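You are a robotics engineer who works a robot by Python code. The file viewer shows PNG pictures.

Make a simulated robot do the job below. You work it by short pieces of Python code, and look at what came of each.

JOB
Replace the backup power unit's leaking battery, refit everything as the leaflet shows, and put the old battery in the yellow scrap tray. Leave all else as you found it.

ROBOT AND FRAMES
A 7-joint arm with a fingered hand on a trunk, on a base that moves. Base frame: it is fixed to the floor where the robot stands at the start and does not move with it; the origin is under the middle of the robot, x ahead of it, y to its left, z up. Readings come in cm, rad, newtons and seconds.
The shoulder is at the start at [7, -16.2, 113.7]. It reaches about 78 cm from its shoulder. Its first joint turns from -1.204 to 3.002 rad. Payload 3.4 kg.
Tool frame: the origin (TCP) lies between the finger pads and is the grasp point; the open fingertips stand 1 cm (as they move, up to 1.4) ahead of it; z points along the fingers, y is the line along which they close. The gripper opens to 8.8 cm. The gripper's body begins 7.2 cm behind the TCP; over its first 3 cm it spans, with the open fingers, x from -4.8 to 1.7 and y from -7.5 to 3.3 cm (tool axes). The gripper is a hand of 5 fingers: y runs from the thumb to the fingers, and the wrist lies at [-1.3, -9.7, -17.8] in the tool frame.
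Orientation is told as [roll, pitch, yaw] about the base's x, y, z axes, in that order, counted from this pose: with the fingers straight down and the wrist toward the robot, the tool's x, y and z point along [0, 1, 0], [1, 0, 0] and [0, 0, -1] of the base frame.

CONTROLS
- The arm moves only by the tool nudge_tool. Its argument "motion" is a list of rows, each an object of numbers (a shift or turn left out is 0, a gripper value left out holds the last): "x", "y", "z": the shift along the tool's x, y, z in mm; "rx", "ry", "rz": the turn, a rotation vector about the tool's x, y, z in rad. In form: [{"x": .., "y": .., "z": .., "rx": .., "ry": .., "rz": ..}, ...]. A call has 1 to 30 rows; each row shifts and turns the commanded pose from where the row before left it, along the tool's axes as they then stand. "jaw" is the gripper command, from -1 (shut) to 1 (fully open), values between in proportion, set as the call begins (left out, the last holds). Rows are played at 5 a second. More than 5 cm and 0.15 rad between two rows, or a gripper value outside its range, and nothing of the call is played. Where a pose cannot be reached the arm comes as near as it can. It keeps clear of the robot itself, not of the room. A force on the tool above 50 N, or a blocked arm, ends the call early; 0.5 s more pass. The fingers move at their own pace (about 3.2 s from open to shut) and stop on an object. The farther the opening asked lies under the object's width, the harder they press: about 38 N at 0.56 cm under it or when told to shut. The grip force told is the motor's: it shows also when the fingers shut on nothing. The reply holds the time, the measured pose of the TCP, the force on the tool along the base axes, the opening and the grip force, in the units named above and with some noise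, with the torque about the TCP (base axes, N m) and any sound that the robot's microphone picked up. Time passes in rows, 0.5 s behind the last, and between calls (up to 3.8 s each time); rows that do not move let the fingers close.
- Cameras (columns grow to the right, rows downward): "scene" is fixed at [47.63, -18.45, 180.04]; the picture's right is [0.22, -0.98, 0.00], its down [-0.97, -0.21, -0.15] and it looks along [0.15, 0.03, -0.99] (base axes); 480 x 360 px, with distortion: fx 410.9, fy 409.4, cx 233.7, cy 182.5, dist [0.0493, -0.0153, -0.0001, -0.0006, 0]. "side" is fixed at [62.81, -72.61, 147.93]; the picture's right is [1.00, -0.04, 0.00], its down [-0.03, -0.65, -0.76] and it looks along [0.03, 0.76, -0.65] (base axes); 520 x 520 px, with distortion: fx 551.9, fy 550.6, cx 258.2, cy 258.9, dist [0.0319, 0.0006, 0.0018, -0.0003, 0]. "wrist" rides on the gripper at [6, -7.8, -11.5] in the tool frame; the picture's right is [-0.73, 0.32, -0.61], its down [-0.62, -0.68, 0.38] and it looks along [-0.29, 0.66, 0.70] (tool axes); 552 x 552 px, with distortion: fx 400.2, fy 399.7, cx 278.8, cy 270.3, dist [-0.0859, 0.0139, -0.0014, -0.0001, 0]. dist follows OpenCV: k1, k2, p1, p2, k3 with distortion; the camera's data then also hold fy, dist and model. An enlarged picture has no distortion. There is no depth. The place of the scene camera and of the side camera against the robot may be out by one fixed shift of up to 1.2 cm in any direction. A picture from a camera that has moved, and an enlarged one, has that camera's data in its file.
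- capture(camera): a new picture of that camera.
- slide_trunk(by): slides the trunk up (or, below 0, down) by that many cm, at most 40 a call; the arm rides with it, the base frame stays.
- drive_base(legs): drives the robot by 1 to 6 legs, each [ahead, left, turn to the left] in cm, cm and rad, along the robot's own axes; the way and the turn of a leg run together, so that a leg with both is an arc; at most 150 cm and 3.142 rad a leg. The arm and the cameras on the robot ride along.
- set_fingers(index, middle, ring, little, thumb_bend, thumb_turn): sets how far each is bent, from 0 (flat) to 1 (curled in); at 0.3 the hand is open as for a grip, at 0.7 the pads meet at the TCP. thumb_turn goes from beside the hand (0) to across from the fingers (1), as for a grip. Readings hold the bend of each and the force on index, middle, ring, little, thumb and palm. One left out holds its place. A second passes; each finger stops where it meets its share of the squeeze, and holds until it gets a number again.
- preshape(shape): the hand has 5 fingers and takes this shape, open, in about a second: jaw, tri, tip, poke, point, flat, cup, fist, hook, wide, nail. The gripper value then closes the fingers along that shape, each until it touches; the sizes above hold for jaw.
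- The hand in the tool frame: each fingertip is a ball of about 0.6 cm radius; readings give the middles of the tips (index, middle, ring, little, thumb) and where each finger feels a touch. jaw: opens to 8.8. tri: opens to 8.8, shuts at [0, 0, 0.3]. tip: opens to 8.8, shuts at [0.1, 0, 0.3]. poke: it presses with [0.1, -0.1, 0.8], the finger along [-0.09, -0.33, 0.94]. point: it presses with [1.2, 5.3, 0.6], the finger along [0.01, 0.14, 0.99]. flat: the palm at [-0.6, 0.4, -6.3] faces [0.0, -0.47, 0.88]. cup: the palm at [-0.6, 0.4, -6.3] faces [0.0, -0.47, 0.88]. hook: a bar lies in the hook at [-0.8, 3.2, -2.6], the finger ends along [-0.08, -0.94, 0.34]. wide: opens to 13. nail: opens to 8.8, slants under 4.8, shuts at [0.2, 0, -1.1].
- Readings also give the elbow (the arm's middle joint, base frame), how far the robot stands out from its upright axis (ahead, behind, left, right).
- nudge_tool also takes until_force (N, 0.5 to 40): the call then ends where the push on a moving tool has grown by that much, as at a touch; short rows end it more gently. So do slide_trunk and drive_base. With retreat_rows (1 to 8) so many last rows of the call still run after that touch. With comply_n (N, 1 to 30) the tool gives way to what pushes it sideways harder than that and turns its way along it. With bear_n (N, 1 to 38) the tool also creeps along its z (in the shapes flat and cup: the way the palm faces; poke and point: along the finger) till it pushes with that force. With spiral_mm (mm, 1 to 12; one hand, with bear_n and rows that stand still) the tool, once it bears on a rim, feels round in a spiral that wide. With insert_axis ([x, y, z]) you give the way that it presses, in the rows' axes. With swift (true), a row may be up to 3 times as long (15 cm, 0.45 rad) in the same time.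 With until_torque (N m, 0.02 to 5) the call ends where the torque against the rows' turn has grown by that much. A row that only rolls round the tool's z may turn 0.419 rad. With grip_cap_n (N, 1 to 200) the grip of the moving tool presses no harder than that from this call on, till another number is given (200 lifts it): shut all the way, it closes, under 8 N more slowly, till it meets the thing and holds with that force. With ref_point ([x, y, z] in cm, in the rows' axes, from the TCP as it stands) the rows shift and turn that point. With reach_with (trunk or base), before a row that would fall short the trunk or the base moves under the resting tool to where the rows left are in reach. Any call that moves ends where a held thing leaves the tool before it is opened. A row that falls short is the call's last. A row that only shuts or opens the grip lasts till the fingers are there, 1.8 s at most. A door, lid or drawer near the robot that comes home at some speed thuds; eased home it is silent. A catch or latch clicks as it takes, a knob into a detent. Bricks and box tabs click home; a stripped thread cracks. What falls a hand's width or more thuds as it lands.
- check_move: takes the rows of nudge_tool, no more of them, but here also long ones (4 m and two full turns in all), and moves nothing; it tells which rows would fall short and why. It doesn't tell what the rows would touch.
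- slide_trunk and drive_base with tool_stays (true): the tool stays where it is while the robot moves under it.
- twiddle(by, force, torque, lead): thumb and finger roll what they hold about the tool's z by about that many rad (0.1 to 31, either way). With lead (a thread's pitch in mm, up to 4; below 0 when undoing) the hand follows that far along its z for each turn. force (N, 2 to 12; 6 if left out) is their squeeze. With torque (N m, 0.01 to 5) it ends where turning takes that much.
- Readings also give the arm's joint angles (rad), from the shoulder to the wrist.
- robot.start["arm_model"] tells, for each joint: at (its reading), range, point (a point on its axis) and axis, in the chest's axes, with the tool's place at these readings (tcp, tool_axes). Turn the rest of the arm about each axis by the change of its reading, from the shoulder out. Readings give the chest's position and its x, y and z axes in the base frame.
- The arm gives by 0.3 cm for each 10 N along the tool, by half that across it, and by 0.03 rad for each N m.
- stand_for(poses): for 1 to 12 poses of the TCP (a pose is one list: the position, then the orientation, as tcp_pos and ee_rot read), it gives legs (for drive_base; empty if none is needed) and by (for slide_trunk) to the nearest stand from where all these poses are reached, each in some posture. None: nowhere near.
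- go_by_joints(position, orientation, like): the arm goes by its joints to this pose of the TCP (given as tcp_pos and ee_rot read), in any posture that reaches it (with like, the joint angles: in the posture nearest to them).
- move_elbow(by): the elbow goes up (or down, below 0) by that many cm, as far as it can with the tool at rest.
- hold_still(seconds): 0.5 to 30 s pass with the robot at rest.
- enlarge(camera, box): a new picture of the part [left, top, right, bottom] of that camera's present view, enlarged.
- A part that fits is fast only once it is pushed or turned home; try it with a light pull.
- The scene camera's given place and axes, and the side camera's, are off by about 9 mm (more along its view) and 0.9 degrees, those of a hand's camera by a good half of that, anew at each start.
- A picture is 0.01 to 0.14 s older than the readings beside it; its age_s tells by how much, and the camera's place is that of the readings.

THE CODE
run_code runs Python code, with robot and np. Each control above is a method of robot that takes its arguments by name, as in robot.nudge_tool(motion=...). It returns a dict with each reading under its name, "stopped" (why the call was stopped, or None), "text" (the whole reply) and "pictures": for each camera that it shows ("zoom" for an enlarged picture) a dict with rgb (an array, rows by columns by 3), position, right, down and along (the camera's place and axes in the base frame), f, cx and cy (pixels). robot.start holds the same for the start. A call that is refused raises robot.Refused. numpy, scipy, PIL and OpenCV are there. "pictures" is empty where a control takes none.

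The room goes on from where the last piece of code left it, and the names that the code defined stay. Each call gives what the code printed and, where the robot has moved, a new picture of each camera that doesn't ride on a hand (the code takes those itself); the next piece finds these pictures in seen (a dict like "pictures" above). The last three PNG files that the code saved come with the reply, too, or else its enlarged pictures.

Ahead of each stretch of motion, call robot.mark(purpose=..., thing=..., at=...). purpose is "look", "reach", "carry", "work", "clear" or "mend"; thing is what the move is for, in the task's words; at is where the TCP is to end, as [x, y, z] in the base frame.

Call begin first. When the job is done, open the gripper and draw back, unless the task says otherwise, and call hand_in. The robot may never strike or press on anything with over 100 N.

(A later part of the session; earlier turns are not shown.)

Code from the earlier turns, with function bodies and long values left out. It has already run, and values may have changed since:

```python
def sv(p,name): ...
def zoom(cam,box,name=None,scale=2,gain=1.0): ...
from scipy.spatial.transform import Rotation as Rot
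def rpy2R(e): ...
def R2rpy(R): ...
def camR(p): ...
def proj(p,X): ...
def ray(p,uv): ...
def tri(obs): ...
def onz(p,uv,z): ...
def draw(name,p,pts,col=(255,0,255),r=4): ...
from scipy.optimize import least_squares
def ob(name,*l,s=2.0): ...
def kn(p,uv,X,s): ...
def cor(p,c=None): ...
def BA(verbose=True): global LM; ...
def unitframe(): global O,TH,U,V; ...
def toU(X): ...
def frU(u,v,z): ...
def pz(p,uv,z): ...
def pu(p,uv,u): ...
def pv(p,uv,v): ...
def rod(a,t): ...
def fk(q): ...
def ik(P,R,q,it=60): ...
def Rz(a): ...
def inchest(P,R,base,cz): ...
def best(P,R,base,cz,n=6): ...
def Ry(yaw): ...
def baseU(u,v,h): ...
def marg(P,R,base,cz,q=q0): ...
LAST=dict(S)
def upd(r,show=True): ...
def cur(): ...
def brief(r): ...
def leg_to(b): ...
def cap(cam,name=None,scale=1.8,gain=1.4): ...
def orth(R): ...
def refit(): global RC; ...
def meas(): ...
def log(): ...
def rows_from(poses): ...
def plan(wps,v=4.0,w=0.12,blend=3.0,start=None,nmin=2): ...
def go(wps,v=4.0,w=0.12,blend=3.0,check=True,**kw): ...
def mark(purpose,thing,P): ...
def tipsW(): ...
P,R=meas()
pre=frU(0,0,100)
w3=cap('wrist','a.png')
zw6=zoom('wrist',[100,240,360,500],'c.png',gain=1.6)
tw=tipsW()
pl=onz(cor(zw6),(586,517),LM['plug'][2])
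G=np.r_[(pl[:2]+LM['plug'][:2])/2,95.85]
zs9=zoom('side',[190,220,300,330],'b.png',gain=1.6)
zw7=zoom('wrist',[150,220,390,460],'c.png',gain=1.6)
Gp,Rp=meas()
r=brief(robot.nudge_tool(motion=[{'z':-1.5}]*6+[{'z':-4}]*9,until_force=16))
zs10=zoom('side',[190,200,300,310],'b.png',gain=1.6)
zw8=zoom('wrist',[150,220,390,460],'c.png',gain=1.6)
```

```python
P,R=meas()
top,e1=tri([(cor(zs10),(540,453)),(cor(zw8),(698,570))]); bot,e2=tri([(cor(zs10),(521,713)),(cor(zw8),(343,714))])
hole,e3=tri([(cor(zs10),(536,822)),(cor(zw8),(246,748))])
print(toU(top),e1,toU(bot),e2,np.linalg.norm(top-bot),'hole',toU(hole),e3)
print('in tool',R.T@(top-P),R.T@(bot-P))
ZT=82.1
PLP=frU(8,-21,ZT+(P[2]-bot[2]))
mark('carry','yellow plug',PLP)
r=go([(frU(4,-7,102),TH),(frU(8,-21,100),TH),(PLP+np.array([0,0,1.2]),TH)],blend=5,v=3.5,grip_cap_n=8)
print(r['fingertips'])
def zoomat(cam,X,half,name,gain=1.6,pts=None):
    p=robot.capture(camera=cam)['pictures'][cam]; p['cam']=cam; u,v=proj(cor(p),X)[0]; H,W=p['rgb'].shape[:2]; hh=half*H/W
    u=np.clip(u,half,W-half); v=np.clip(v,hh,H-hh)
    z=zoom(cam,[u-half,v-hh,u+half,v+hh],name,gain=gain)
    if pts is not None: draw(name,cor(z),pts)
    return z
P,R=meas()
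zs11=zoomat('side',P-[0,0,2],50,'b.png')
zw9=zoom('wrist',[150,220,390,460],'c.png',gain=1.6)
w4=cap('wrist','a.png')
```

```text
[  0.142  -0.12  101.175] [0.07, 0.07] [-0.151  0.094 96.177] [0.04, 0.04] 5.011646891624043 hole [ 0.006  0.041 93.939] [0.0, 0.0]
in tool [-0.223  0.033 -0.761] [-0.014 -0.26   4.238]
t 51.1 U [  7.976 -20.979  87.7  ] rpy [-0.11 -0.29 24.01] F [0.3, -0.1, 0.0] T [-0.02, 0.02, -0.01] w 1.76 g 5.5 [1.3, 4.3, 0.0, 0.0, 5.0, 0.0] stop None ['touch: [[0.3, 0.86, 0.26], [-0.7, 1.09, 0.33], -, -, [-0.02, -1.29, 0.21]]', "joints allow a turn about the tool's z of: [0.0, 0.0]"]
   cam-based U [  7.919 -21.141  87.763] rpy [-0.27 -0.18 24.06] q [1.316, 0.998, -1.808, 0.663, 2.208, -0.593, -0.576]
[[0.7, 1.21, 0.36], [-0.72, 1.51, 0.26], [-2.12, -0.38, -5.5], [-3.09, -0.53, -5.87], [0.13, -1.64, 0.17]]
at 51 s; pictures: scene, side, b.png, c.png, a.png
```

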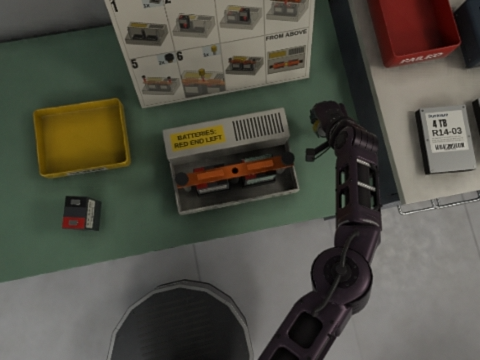

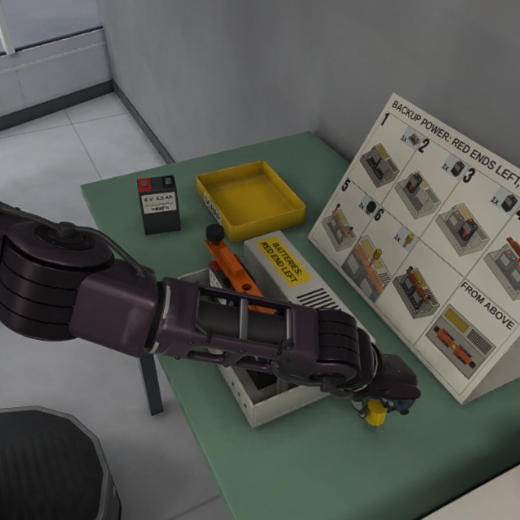

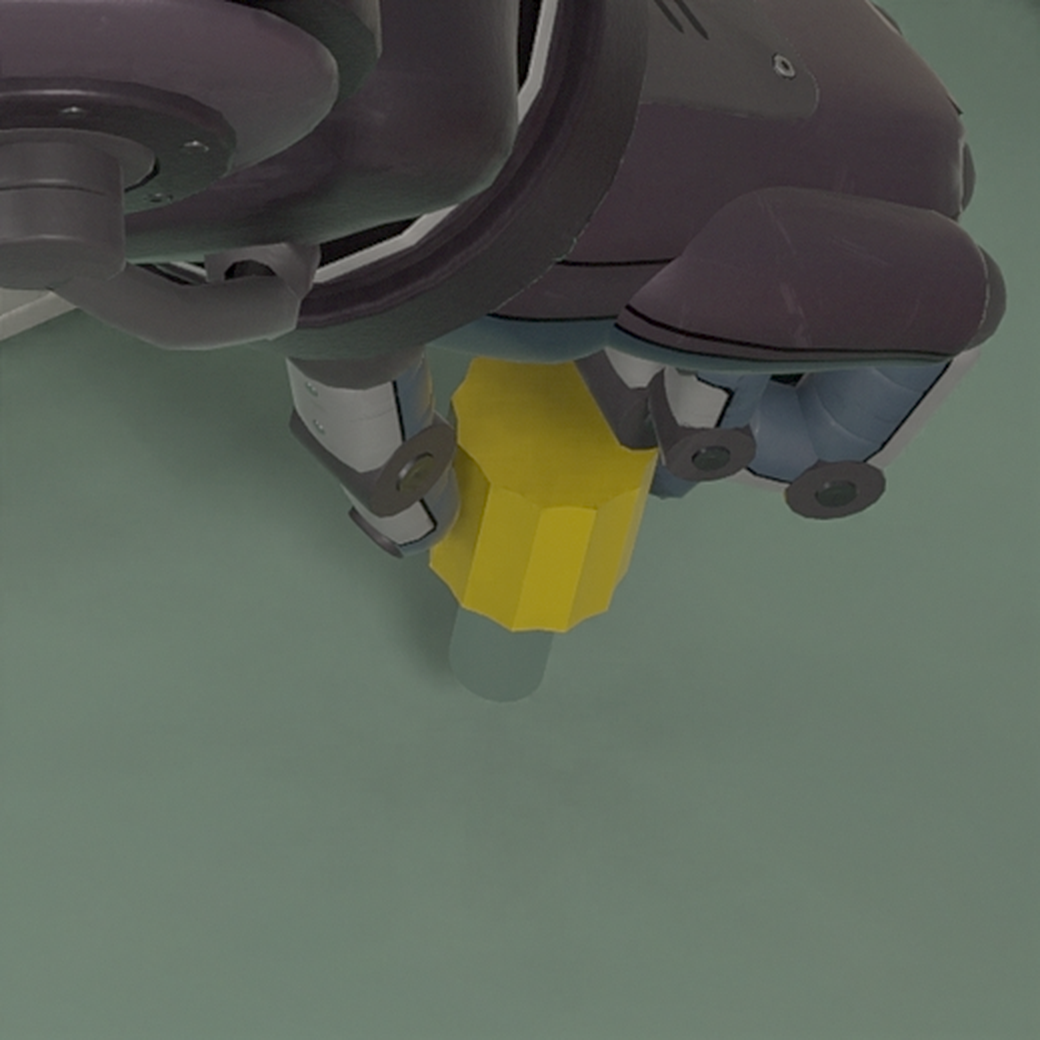

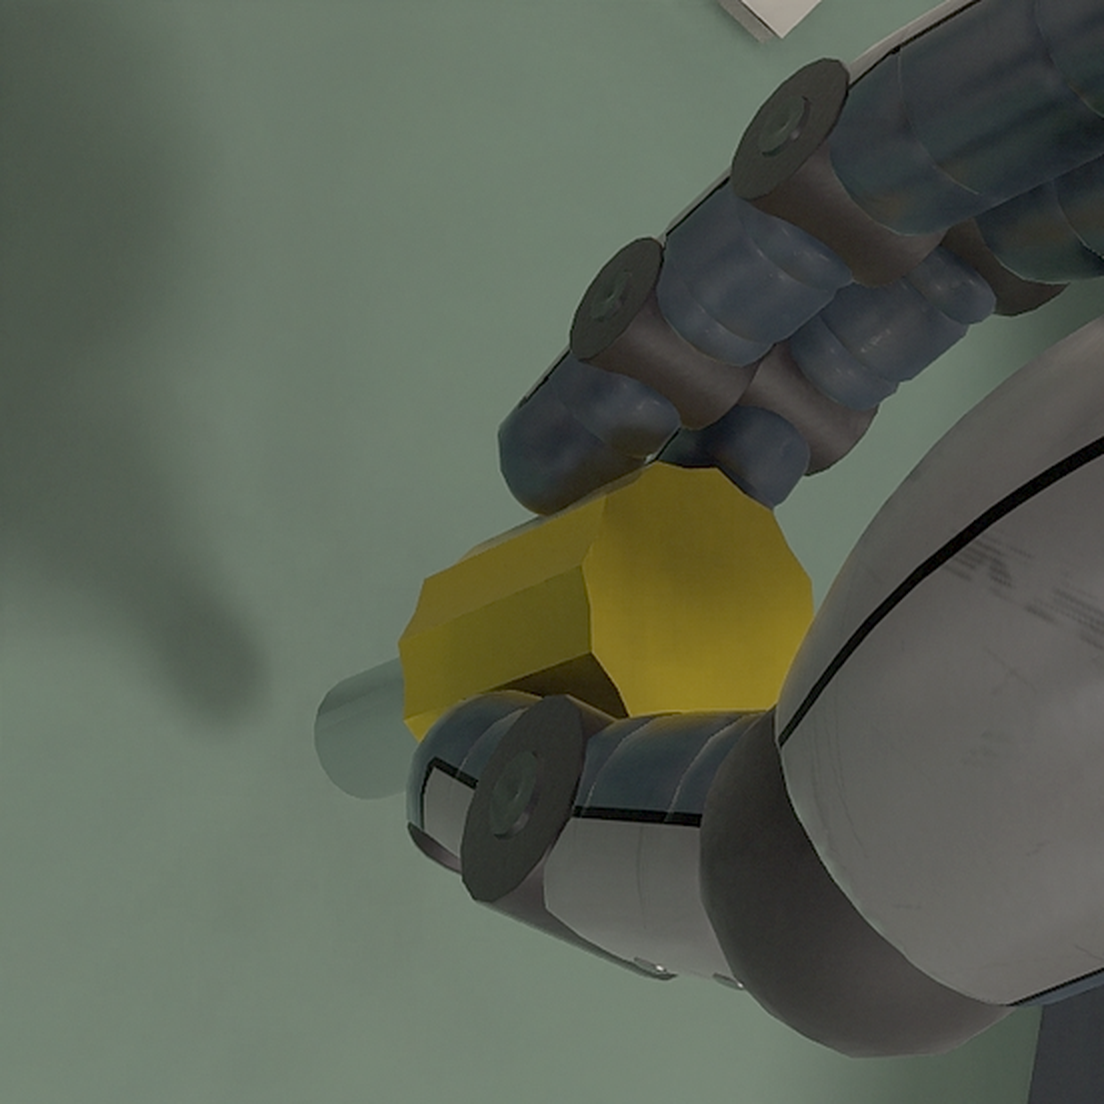

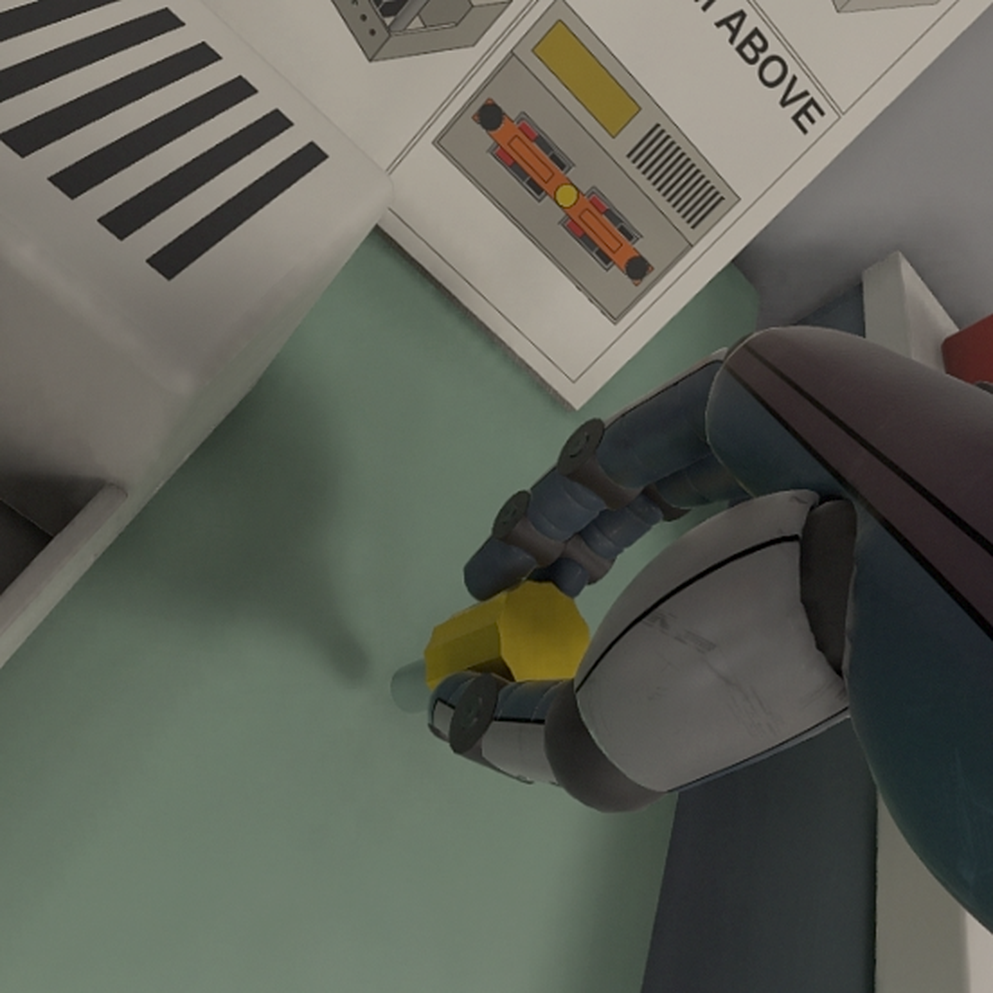

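```python
def fitplug(obs,top0,free=False,R_=1.25,H_=2.6):
    # obs: (pic,uv,kind) kind 0 top vertex, 1 lower vertex of head, 2 pin end centre
    def model(x):
        Rr=Rot.from_rotvec([x[3],x[4],0]).as_matrix(); a=x[5]+np.arange(12)*np.pi/6; r_,h_,L=(x[6],x[7],x[8]) if free else (R_,H_,5.0)
        ring=np.c_[r_*np.cos(a),r_*np.sin(a),0*a]
        return [x[:3]+ring@Rr.T,x[:3]+(ring-[0,0,h_])@Rr.T,x[:3]+np.array([[0,0,-L]])@Rr.T],Rr
    cs=[cor(p) for p,_,_ in obs]
    def res(x):
        M,_=model(x); r=[]
        for c,(p,uv,k) in zip(cs,obs):
            d=proj(c,M[k]+(x[9:12] if p['cam']!='wrist' else 0))-uv; r+=list(d[np.argmin((d**2).sum(1))])
        return np.r_[r,x[9:12]/0.05,(x[6:9]-[R_,H_,5])*1]
    b=min((least_squares(res,np.r_[top0,0,0,a,R_,H_,5,0,0,0],loss='soft_l1') for a in np.linspace(0,np.pi/6,5)),key=lambda s:s.cost)
    M,Rr=model(b.x); print('rms',np.sqrt((b.fun**2).mean()),b.x[6:]); return b.x[:3],M[2][0],Rr[:,2]
top,e1=tri([(cor(zs11),(555,425)),(cor(zw9),(700,612))])
obs=[(zs11,uv,0) for uv in [(492,486),(542,506),(597,508),(642,485),(458,447),(451,400),(473,360)]]+[(zs11,uv,1) for uv in [(430,565),(462,606),(512,630),(565,632),(609,610)]]+[(zs11,(497,664),2)]
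obs+=[(zw9,uv,0) for uv in [(607,495),(581,565),(590,652),(656,461),(718,467),(773,510),(810,579)]]+[(zw9,uv,1) for uv in [(425,578),(398,644),(404,721)]]+[(zw9,(368,738),2)]
top,bot,ax=fitplug(obs,top,True); P,R=meas()
print(toU(top),toU(bot),'tilt u,v',np.degrees([ax@U,ax@V]),R.T@(top-P),R.T@(bot-P))
```

```text
rms 1.0963419603641598 [ 1.25   2.562  5.111  0.026 -0.057 -0.038]
[  7.67  -21.511  88.663] [  7.646 -21.511  83.552] tilt u,v [ 0.272 -0.003] [-0.375 -0.245 -0.899] [-0.351 -0.286  4.212]
at 51 s; pictures: none, as the robot has not moved
```

```python
r=brief(robot.nudge_tool(motion=[{'z':4},{'z':4},{'z':3},{'z':1.5}]+[{'z':0.6}]*9,until_force=2)); log()
zs11=zoomat('side',P-[0,0,2],50,'b.png')
zw9=zoom('wrist',[150,220,390,460],'c.png',gain=1.6)
```

```text
t 53.6 U [  7.909 -20.981  86.36 ] rpy [-0.11 -0.17 24.01] F [-0.9, -0.3, -0.1] T [0.02, 0.01, 0.01] w 1.68 g 5.9 [0.5, 4.9, 0.0, 0.0, 5.5, 0.0] stop stopped in row 10: the force on the tool changed by as much as was asked; the commanded pose now lies on the row's line, as far along as the tool got ['touch: [[0.41, 0.82, 0.32], [-0.72, 1.15, 0.28], -, -, [-0.16, -1.34, 0.2]]', "joints allow a turn about the tool's z of: [0.0, 0.0]", "stopped in row 10: the force on the tool changed by as much as was asked; the commanded pose now lies on the row's line, as far along as the tool got"]
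   cam-based U [  8.155 -21.076  86.146] rpy [-0.14 -0.08 24.01] q [1.258, 0.965, -1.759, 0.597, 2.244, -0.595, -0.635]
at 54 s; pictures: scene, side, b.png, c.png
```

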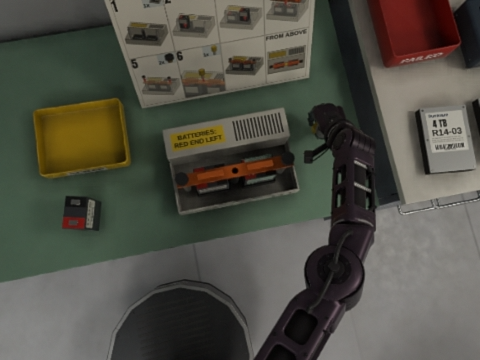

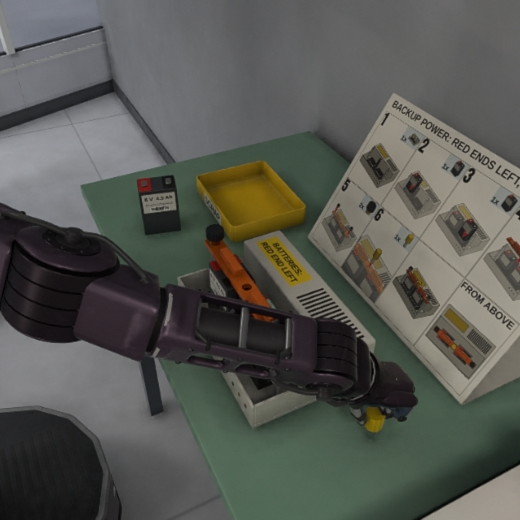

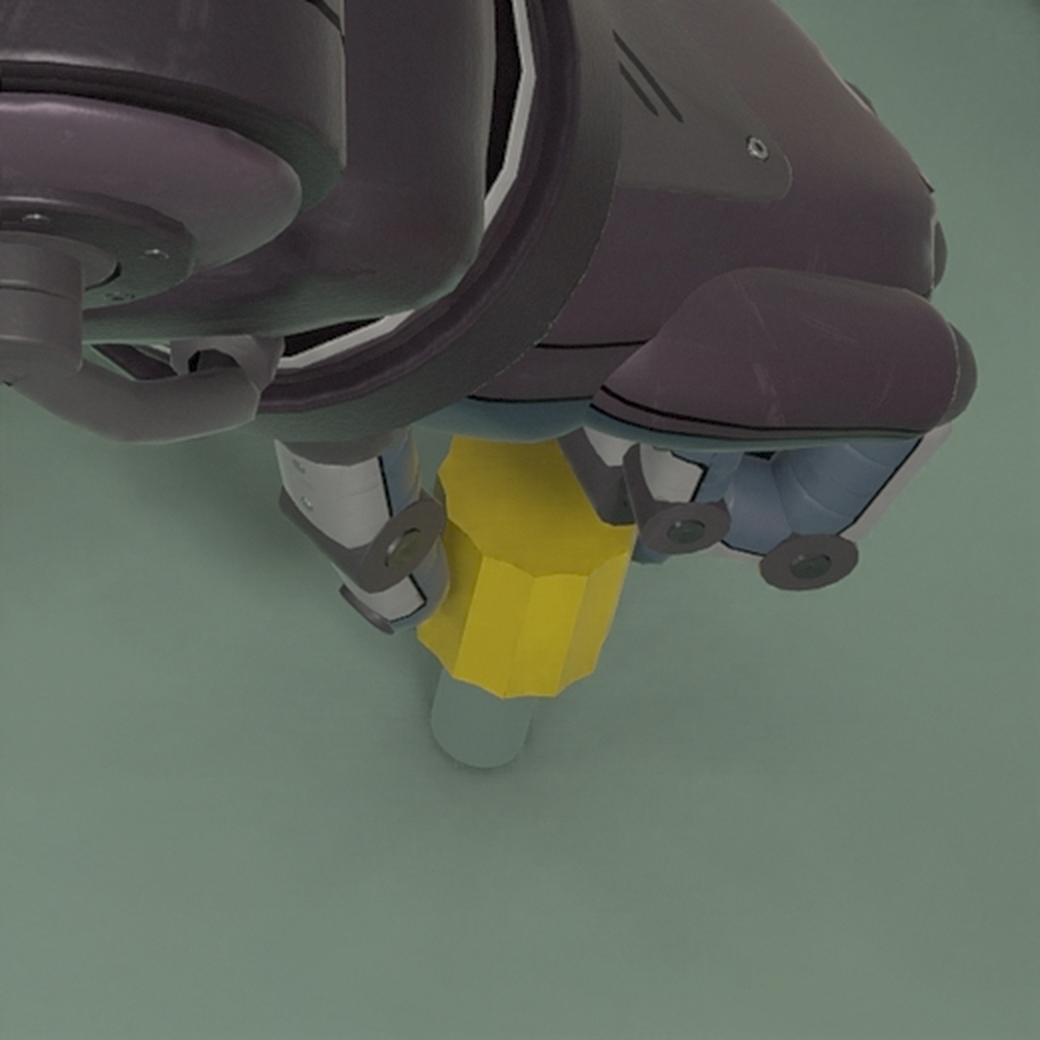

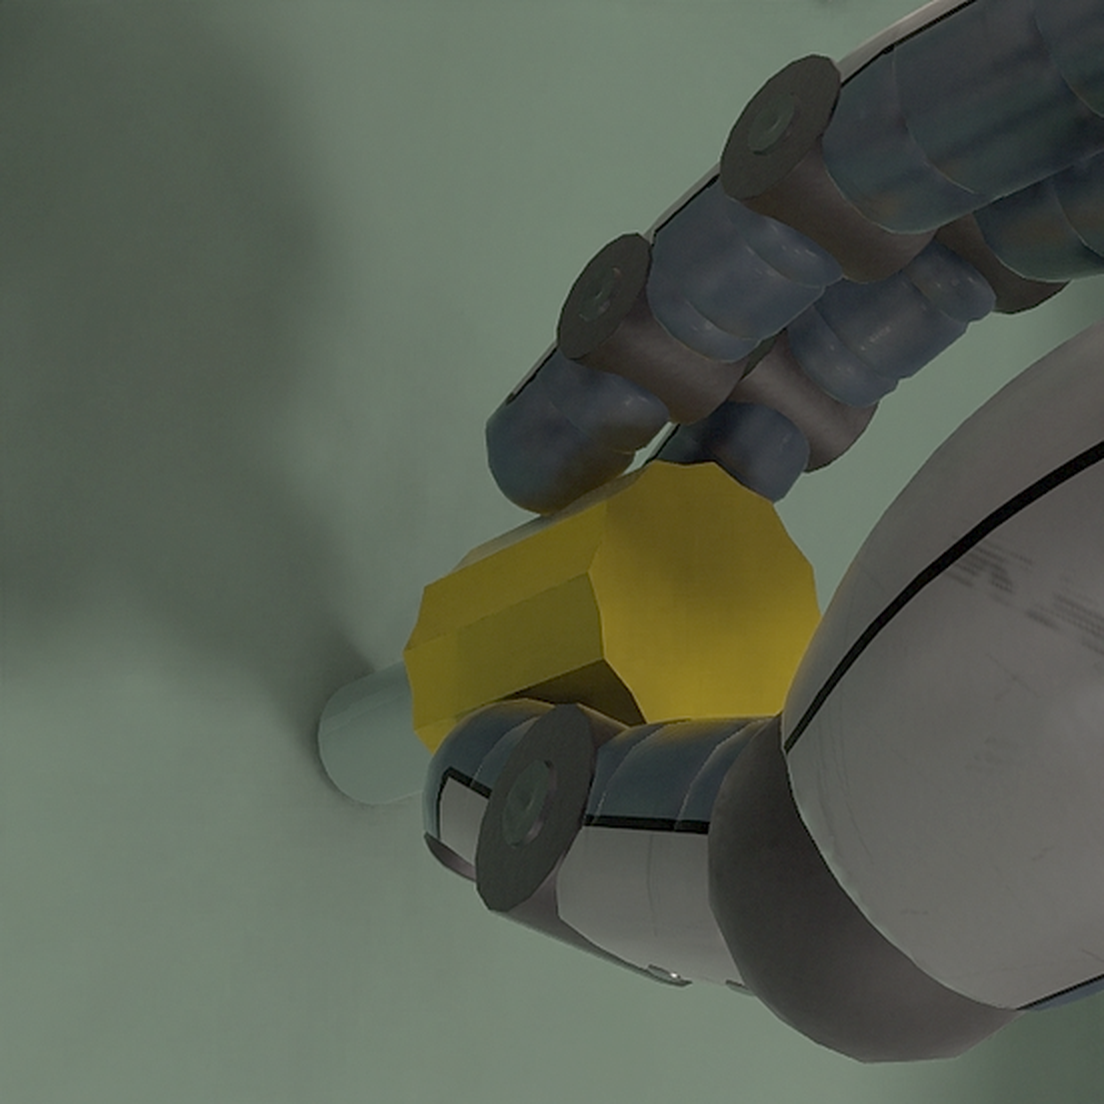

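```python
Ppl,Rpl=meas()
mark('clear','yellow plug',Ppl+np.array([0,0,6]))
r=brief(robot.nudge_tool(motion=[{}],jaw=0.1)); log(); print(r['fingertips'])
zs11=zoomat('side',P-[0,0,2],50,'b.png')
zw9=zoom('wrist',[150,220,390,460],'c.png',gain=1.6)
```

```text
t 55.1 U [  7.855 -20.979  86.34 ] rpy [-0.11 -0.29 24.01] F [0.5, 0.3, -0.3] T [0.0, -0.01, 0.02] w 4.8 g 0.1 [0.1, 0.0, 0.0, 0.0, 0.0, 0.0] stop None ['mean force: [0.02, -0.16, 0.23]', "joints allow a turn about the tool's z of: [0.0, 0.0]"]
   cam-based U [  8.103 -21.072  86.116] rpy [-0.13 -0.09 24.  ] q [1.26, 0.97, -1.763, 0.609, 2.241, -0.59, -0.63]
[[0.81, 3.02, 0.33], [-0.72, 3.12, 0.42], [-2.01, -0.55, -4.71], [-3.21, -0.73, -5.33], [0.03, -3.09, 0.31]]
at 55 s; pictures: scene, side, b.png, c.png
```

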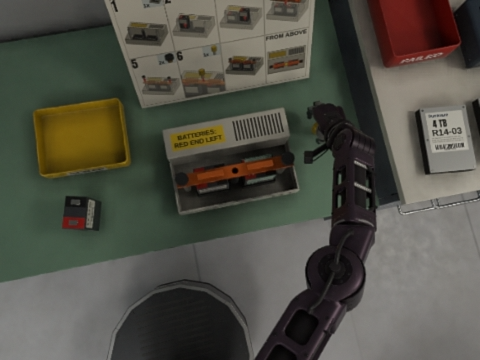

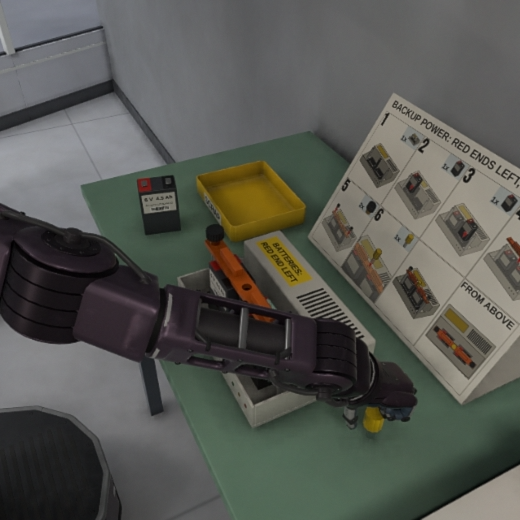

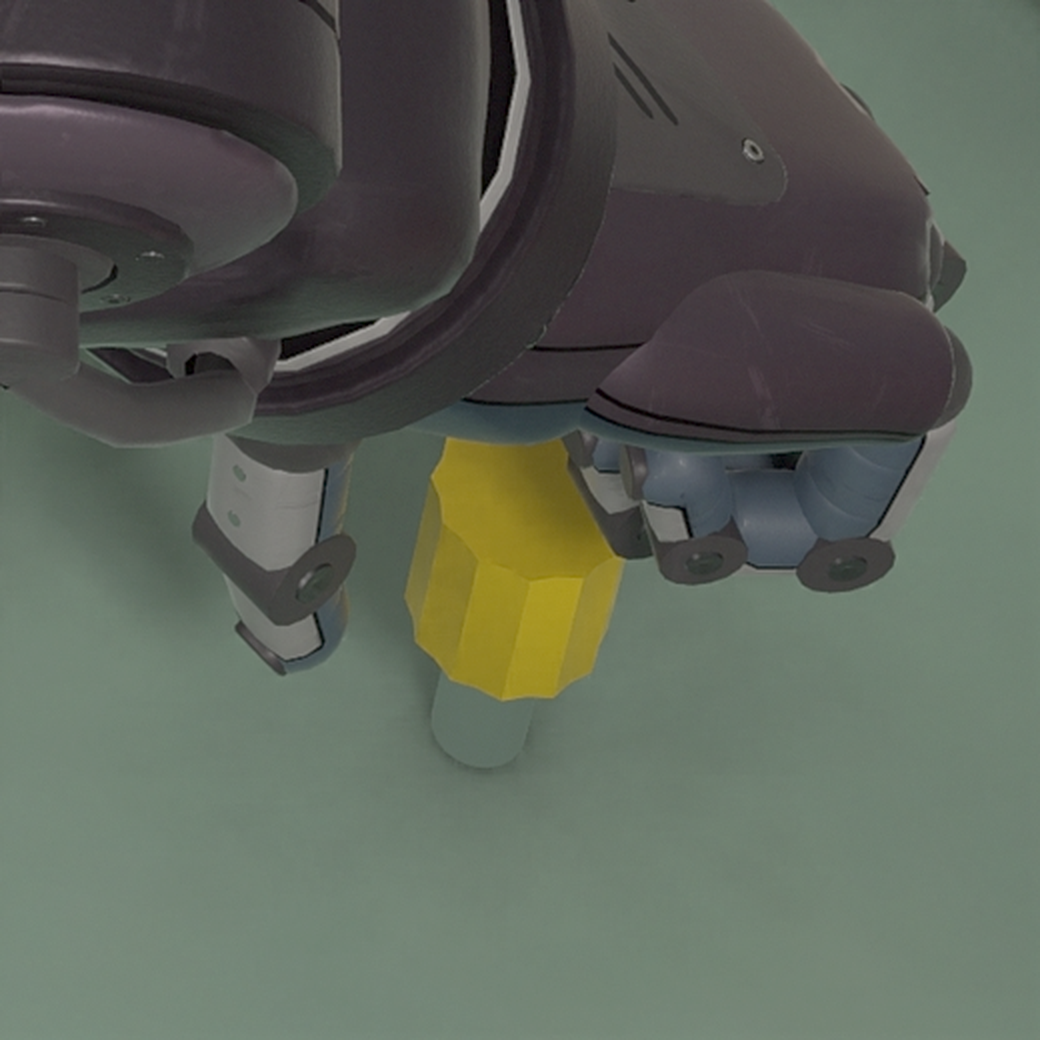

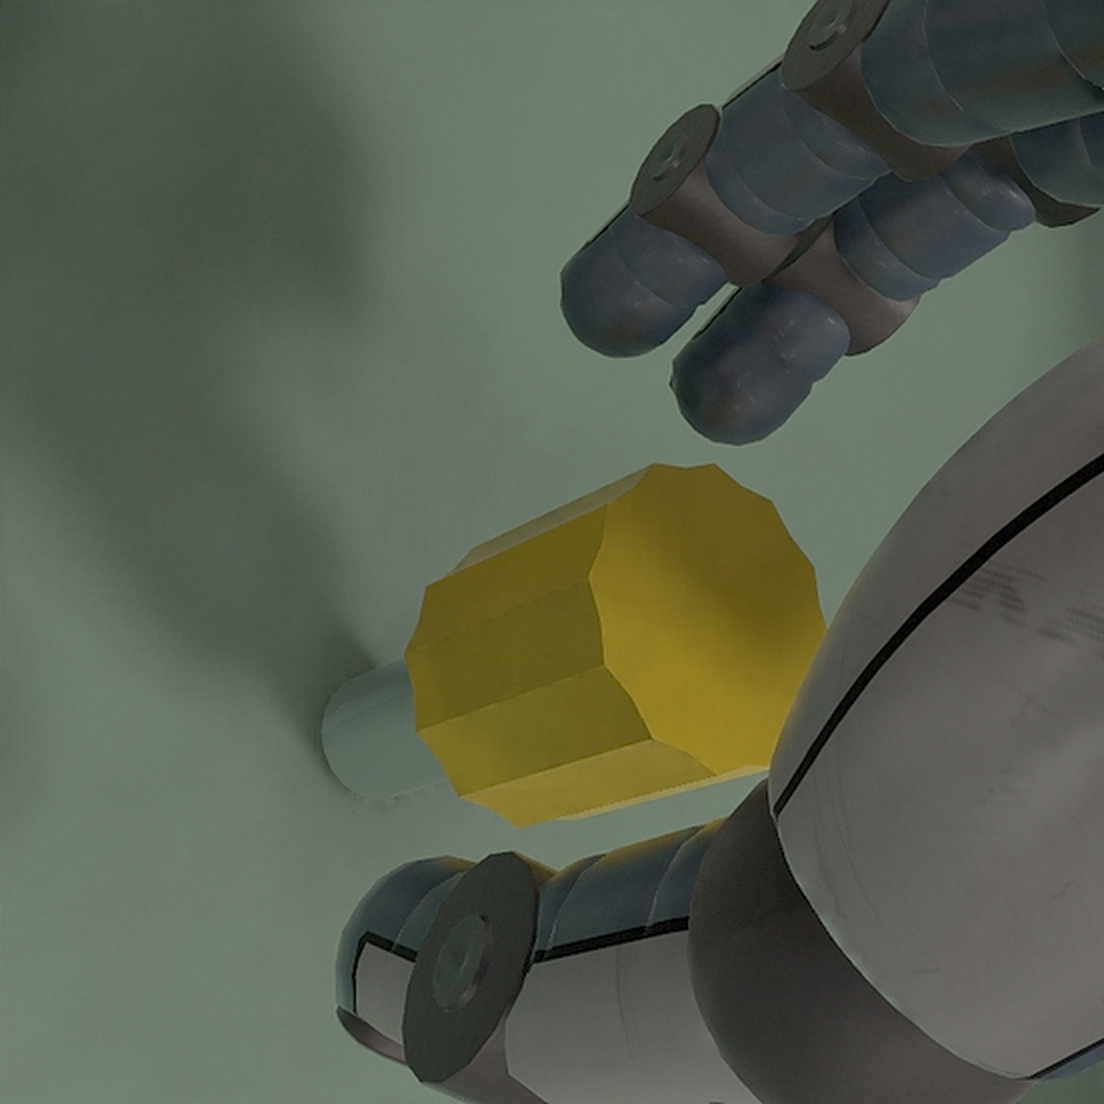

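```python
NR=LM['nutR'].copy(); NL=LM['nutL'].copy()
P,R=meas()
mark('reach','right nut',np.r_[NR[:2],96.1])
r=go([(np.r_[P[:2],92],TH),(frU(6,-18.5,100.5),TH),(np.r_[NR[:2],100],TH)],blend=3,v=3.5)
r=brief(robot.preshape(shape='tip')); print(r['fingertips']); log()
LMS=lambda: [LM[n] for n in LM if not n.startswith(('sp','hand'))]
w5=cap('wrist','a.png'); draw('a.png',cor(w5),LMS())
zs12=zoomat('side',NR,50,'b.png',pts=tipsW())
zw10=zoom('wrist',[150,260,370,480],'c.png',gain=1.8); draw('c.png',cor(zw10),LMS())
```

```text
t 58.3 U [ -0.121 -10.852 100.22 ] rpy [-0.11 -0.29 24.01] F [-0.1, -0.6, 0.3] T [0.04, 0.0, 0.0] w 4.8 g 0.2 [0.1, 0.0, 0.0, 0.0, 0.0, 0.0] stop None ["joints allow a turn about the tool's z of: [1.396, -1.396]"]
   cam-based U [ -0.014 -10.998 100.041] rpy [-0.21 -0.14 23.98] q [1.899, 1.435, -2.012, 1.737, 1.328, -0.845, 0.438]
t 59.2 U [ -0.138 -10.866 100.21 ] rpy [-0.11 -0.29 24.01] F [-0.2, -0.2, -0.2] T [-0.01, 0.01, 0.01] w 8.33 g 0.1 [0.1, 0.0, 0.1, 0.0, 0.1, 0.1] stop None []
[[0.08, 4.93, 0.17], [-0.84, -0.28, -3.84], [-2.03, -0.58, -4.67], [-3.13, -0.7, -5.17], [0.03, -4.98, 0.1]]
   cam-based U [ -0.027 -11.025 100.03 ] rpy [-0.2  -0.14 23.97] q [1.899, 1.436, -2.012, 1.737, 1.328, -0.845, 0.438]
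at 59 s; pictures: scene, side, a.png, b.png, c.png
```

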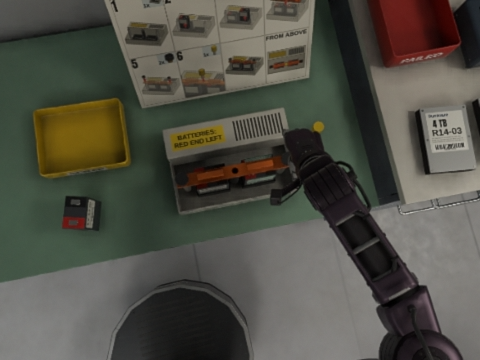

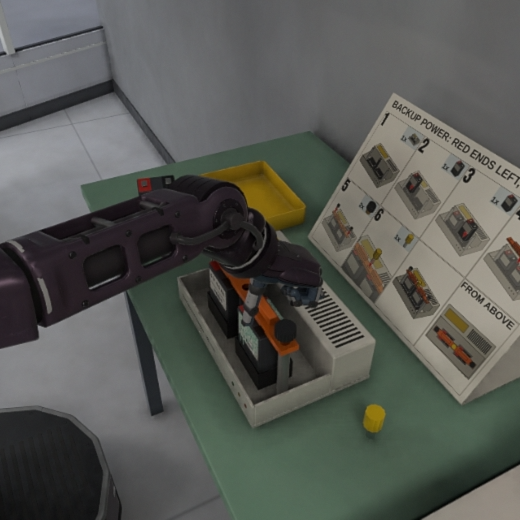

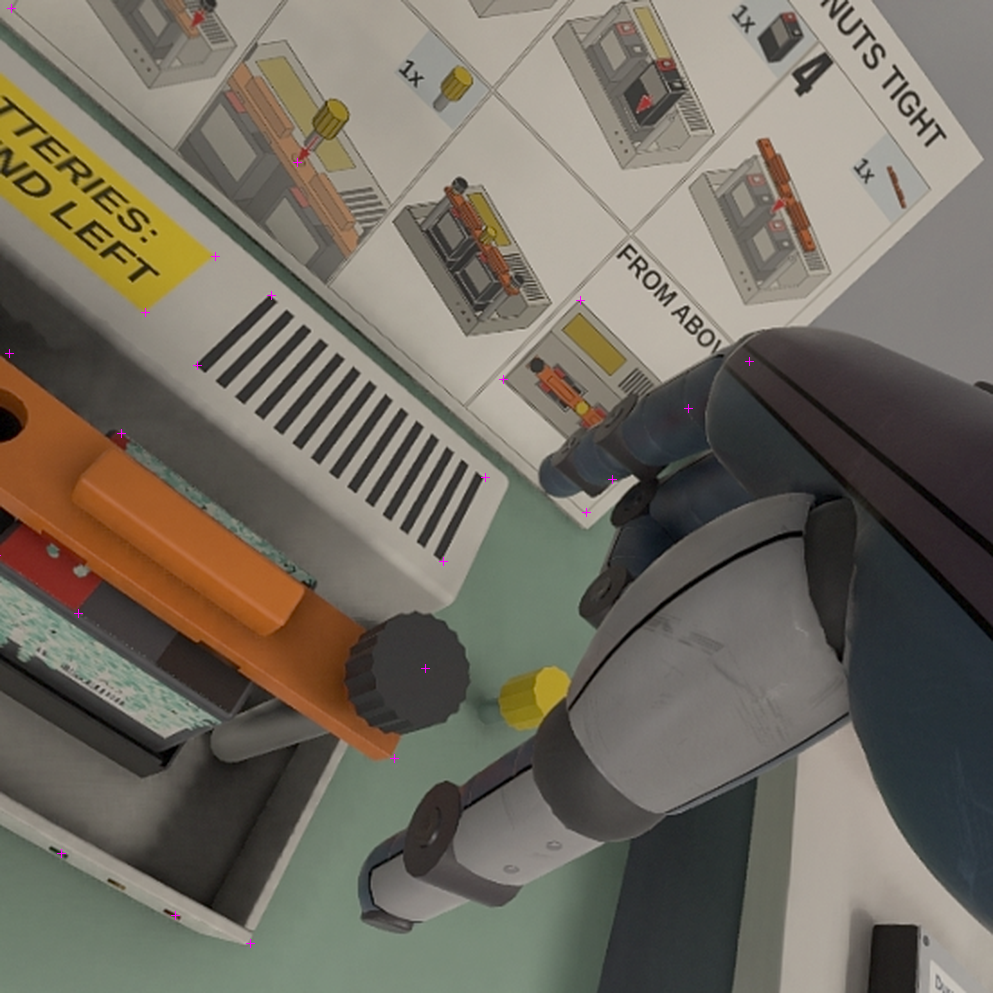

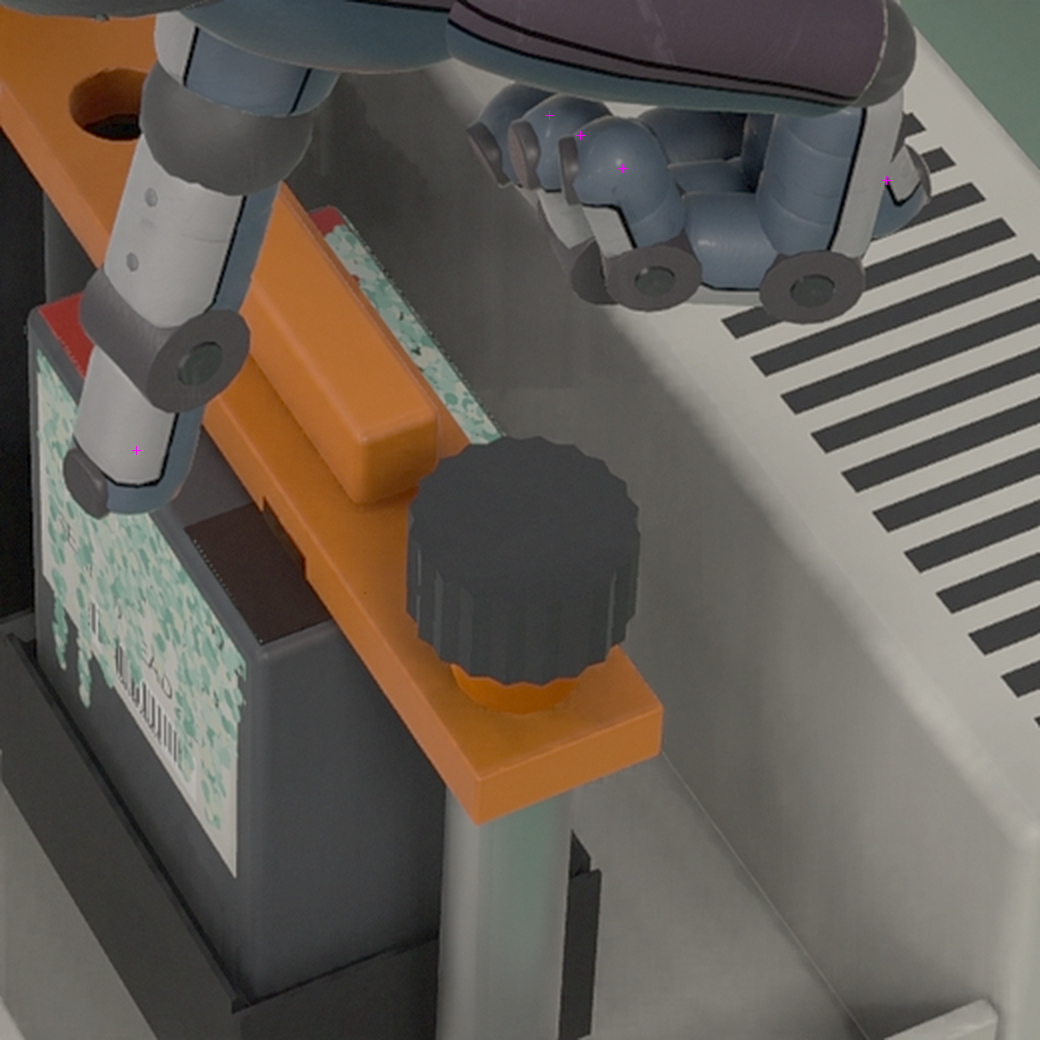

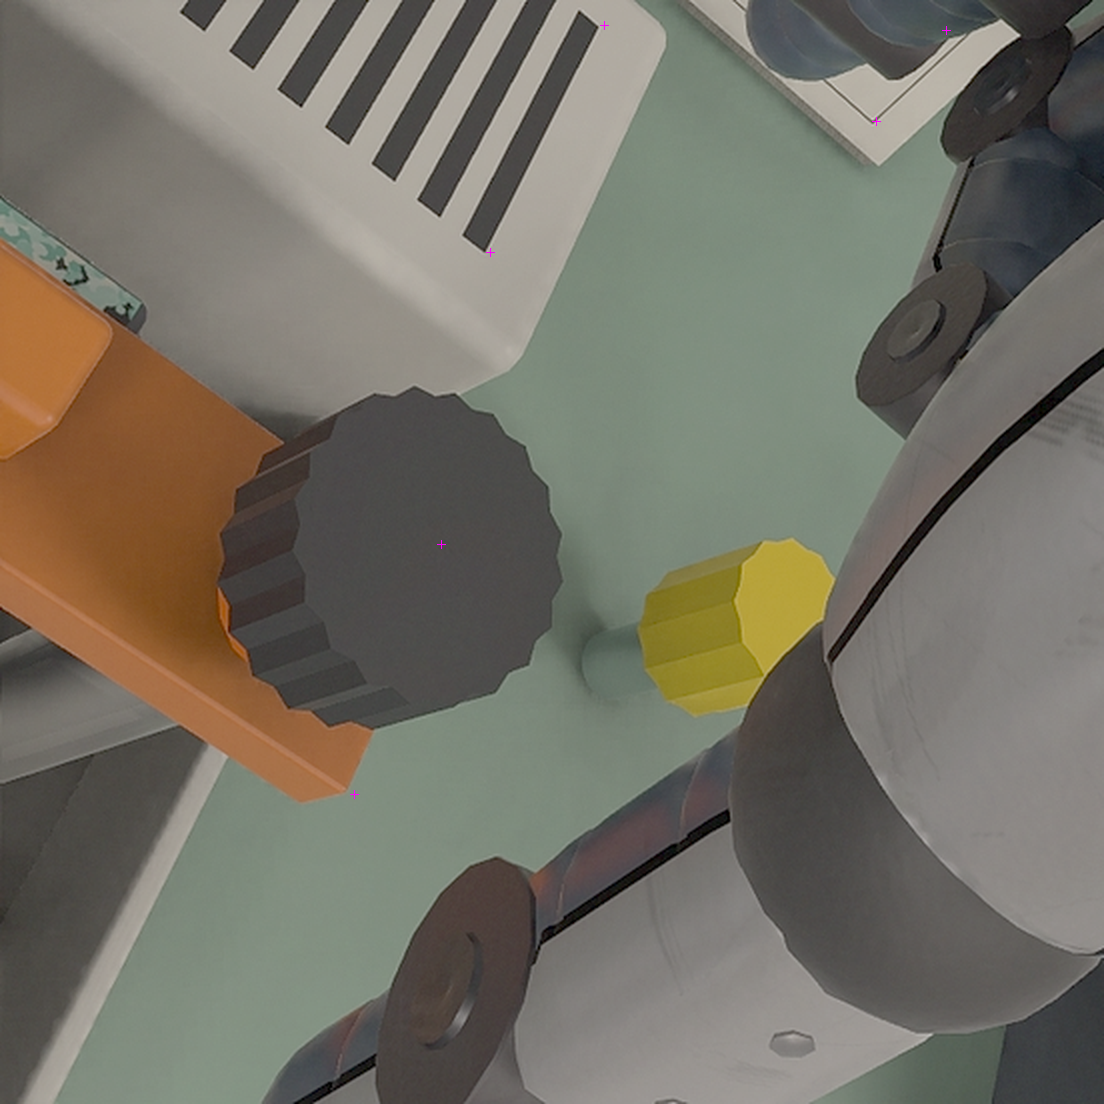

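```python
n2=onz(cor(zw10),(430,548),NR[2]); print(toU(n2))
G=np.r_[(n2[:2]+NR[:2])/2,96.1]-0.05*V
r=go([(G,TH)],v=1.0,jaw=-0.05,grip_cap_n=200); print(r['fingertips'])
zw11=zoom('wrist',[150,220,390,460],'a.png',gain=1.8); draw('a.png',cor(zw11),LMS())
P,R=meas(); print(R.T@(NR-P))
if np.abs(R.T@(NR-P))[:2].max()<0.25:
    mark('work','right nut',G+[0,0,0.5])
    r=brief(robot.twiddle(by=-6.28,force=10,lead=-1.0)); log(); print(r['fingertips'])
zs13=zoomat('side',NR,50,'b.png',pts=[NR])
zw12=zoom('wrist',[150,220,390,460],'c.png',gain=1.8); draw('c.png',cor(zw12),LMS())
```

```text
[ -0.094 -11.088  96.563]
t 60.9 U [ -0.342 -11.126  96.25 ] rpy [-0.11  0.11 24.29] F [0.3, 0.1, -0.4] T [-0.01, 0.02, -0.01] w 4.17 g 0.0 [0.0, 0.0, 0.0, 0.0, 0.0, 0.0] stop None ["joints allow a turn about the tool's z of: [1.745, -1.396]"]
   cam-based U [ -0.197 -11.189  96.128] rpy [-0.09  0.16 24.37] q [1.803, 1.419, -2.046, 1.707, 1.286, -0.724, 0.464]
[[-0.01, 2.64, 0.31], [-0.81, -0.31, -3.96], [-2.13, -0.59, -4.67], [-3.13, -0.7, -5.17], [-0.08, -2.66, 0.23]]
[ 0.017  0.19  -0.436]
t 98.4 U [  0.229 -11.074  96.44 ] rpy [ 0.97 -0.74 84.51] F [0.0, -0.2, 0.2] T [-0.01, 0.01, -0.01] w 3.63 g 0.1 [0.0, 0.1, 0.1, 0.0, 0.1, 0.1] stop None ['mean force: [-0.2, -0.09, -0.53]', 'fingers rolled: -6.283', 'strokes: 4']
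   cam-based U [  0.036 -11.098  96.274] rpy [ 1.03 -0.88 84.55] q [1.41, 1.215, -1.56, 1.086, 2.232, -1.208, -1.314]
[[0.05, 2.32, 0.37], [-0.63, -0.31, -4.02], [-2.11, -0.55, -4.78], [-3.14, -0.65, -5.26], [0.01, -2.53, 0.28]]
at 98 s; pictures: scene, side, a.png, b.png, c.png
```

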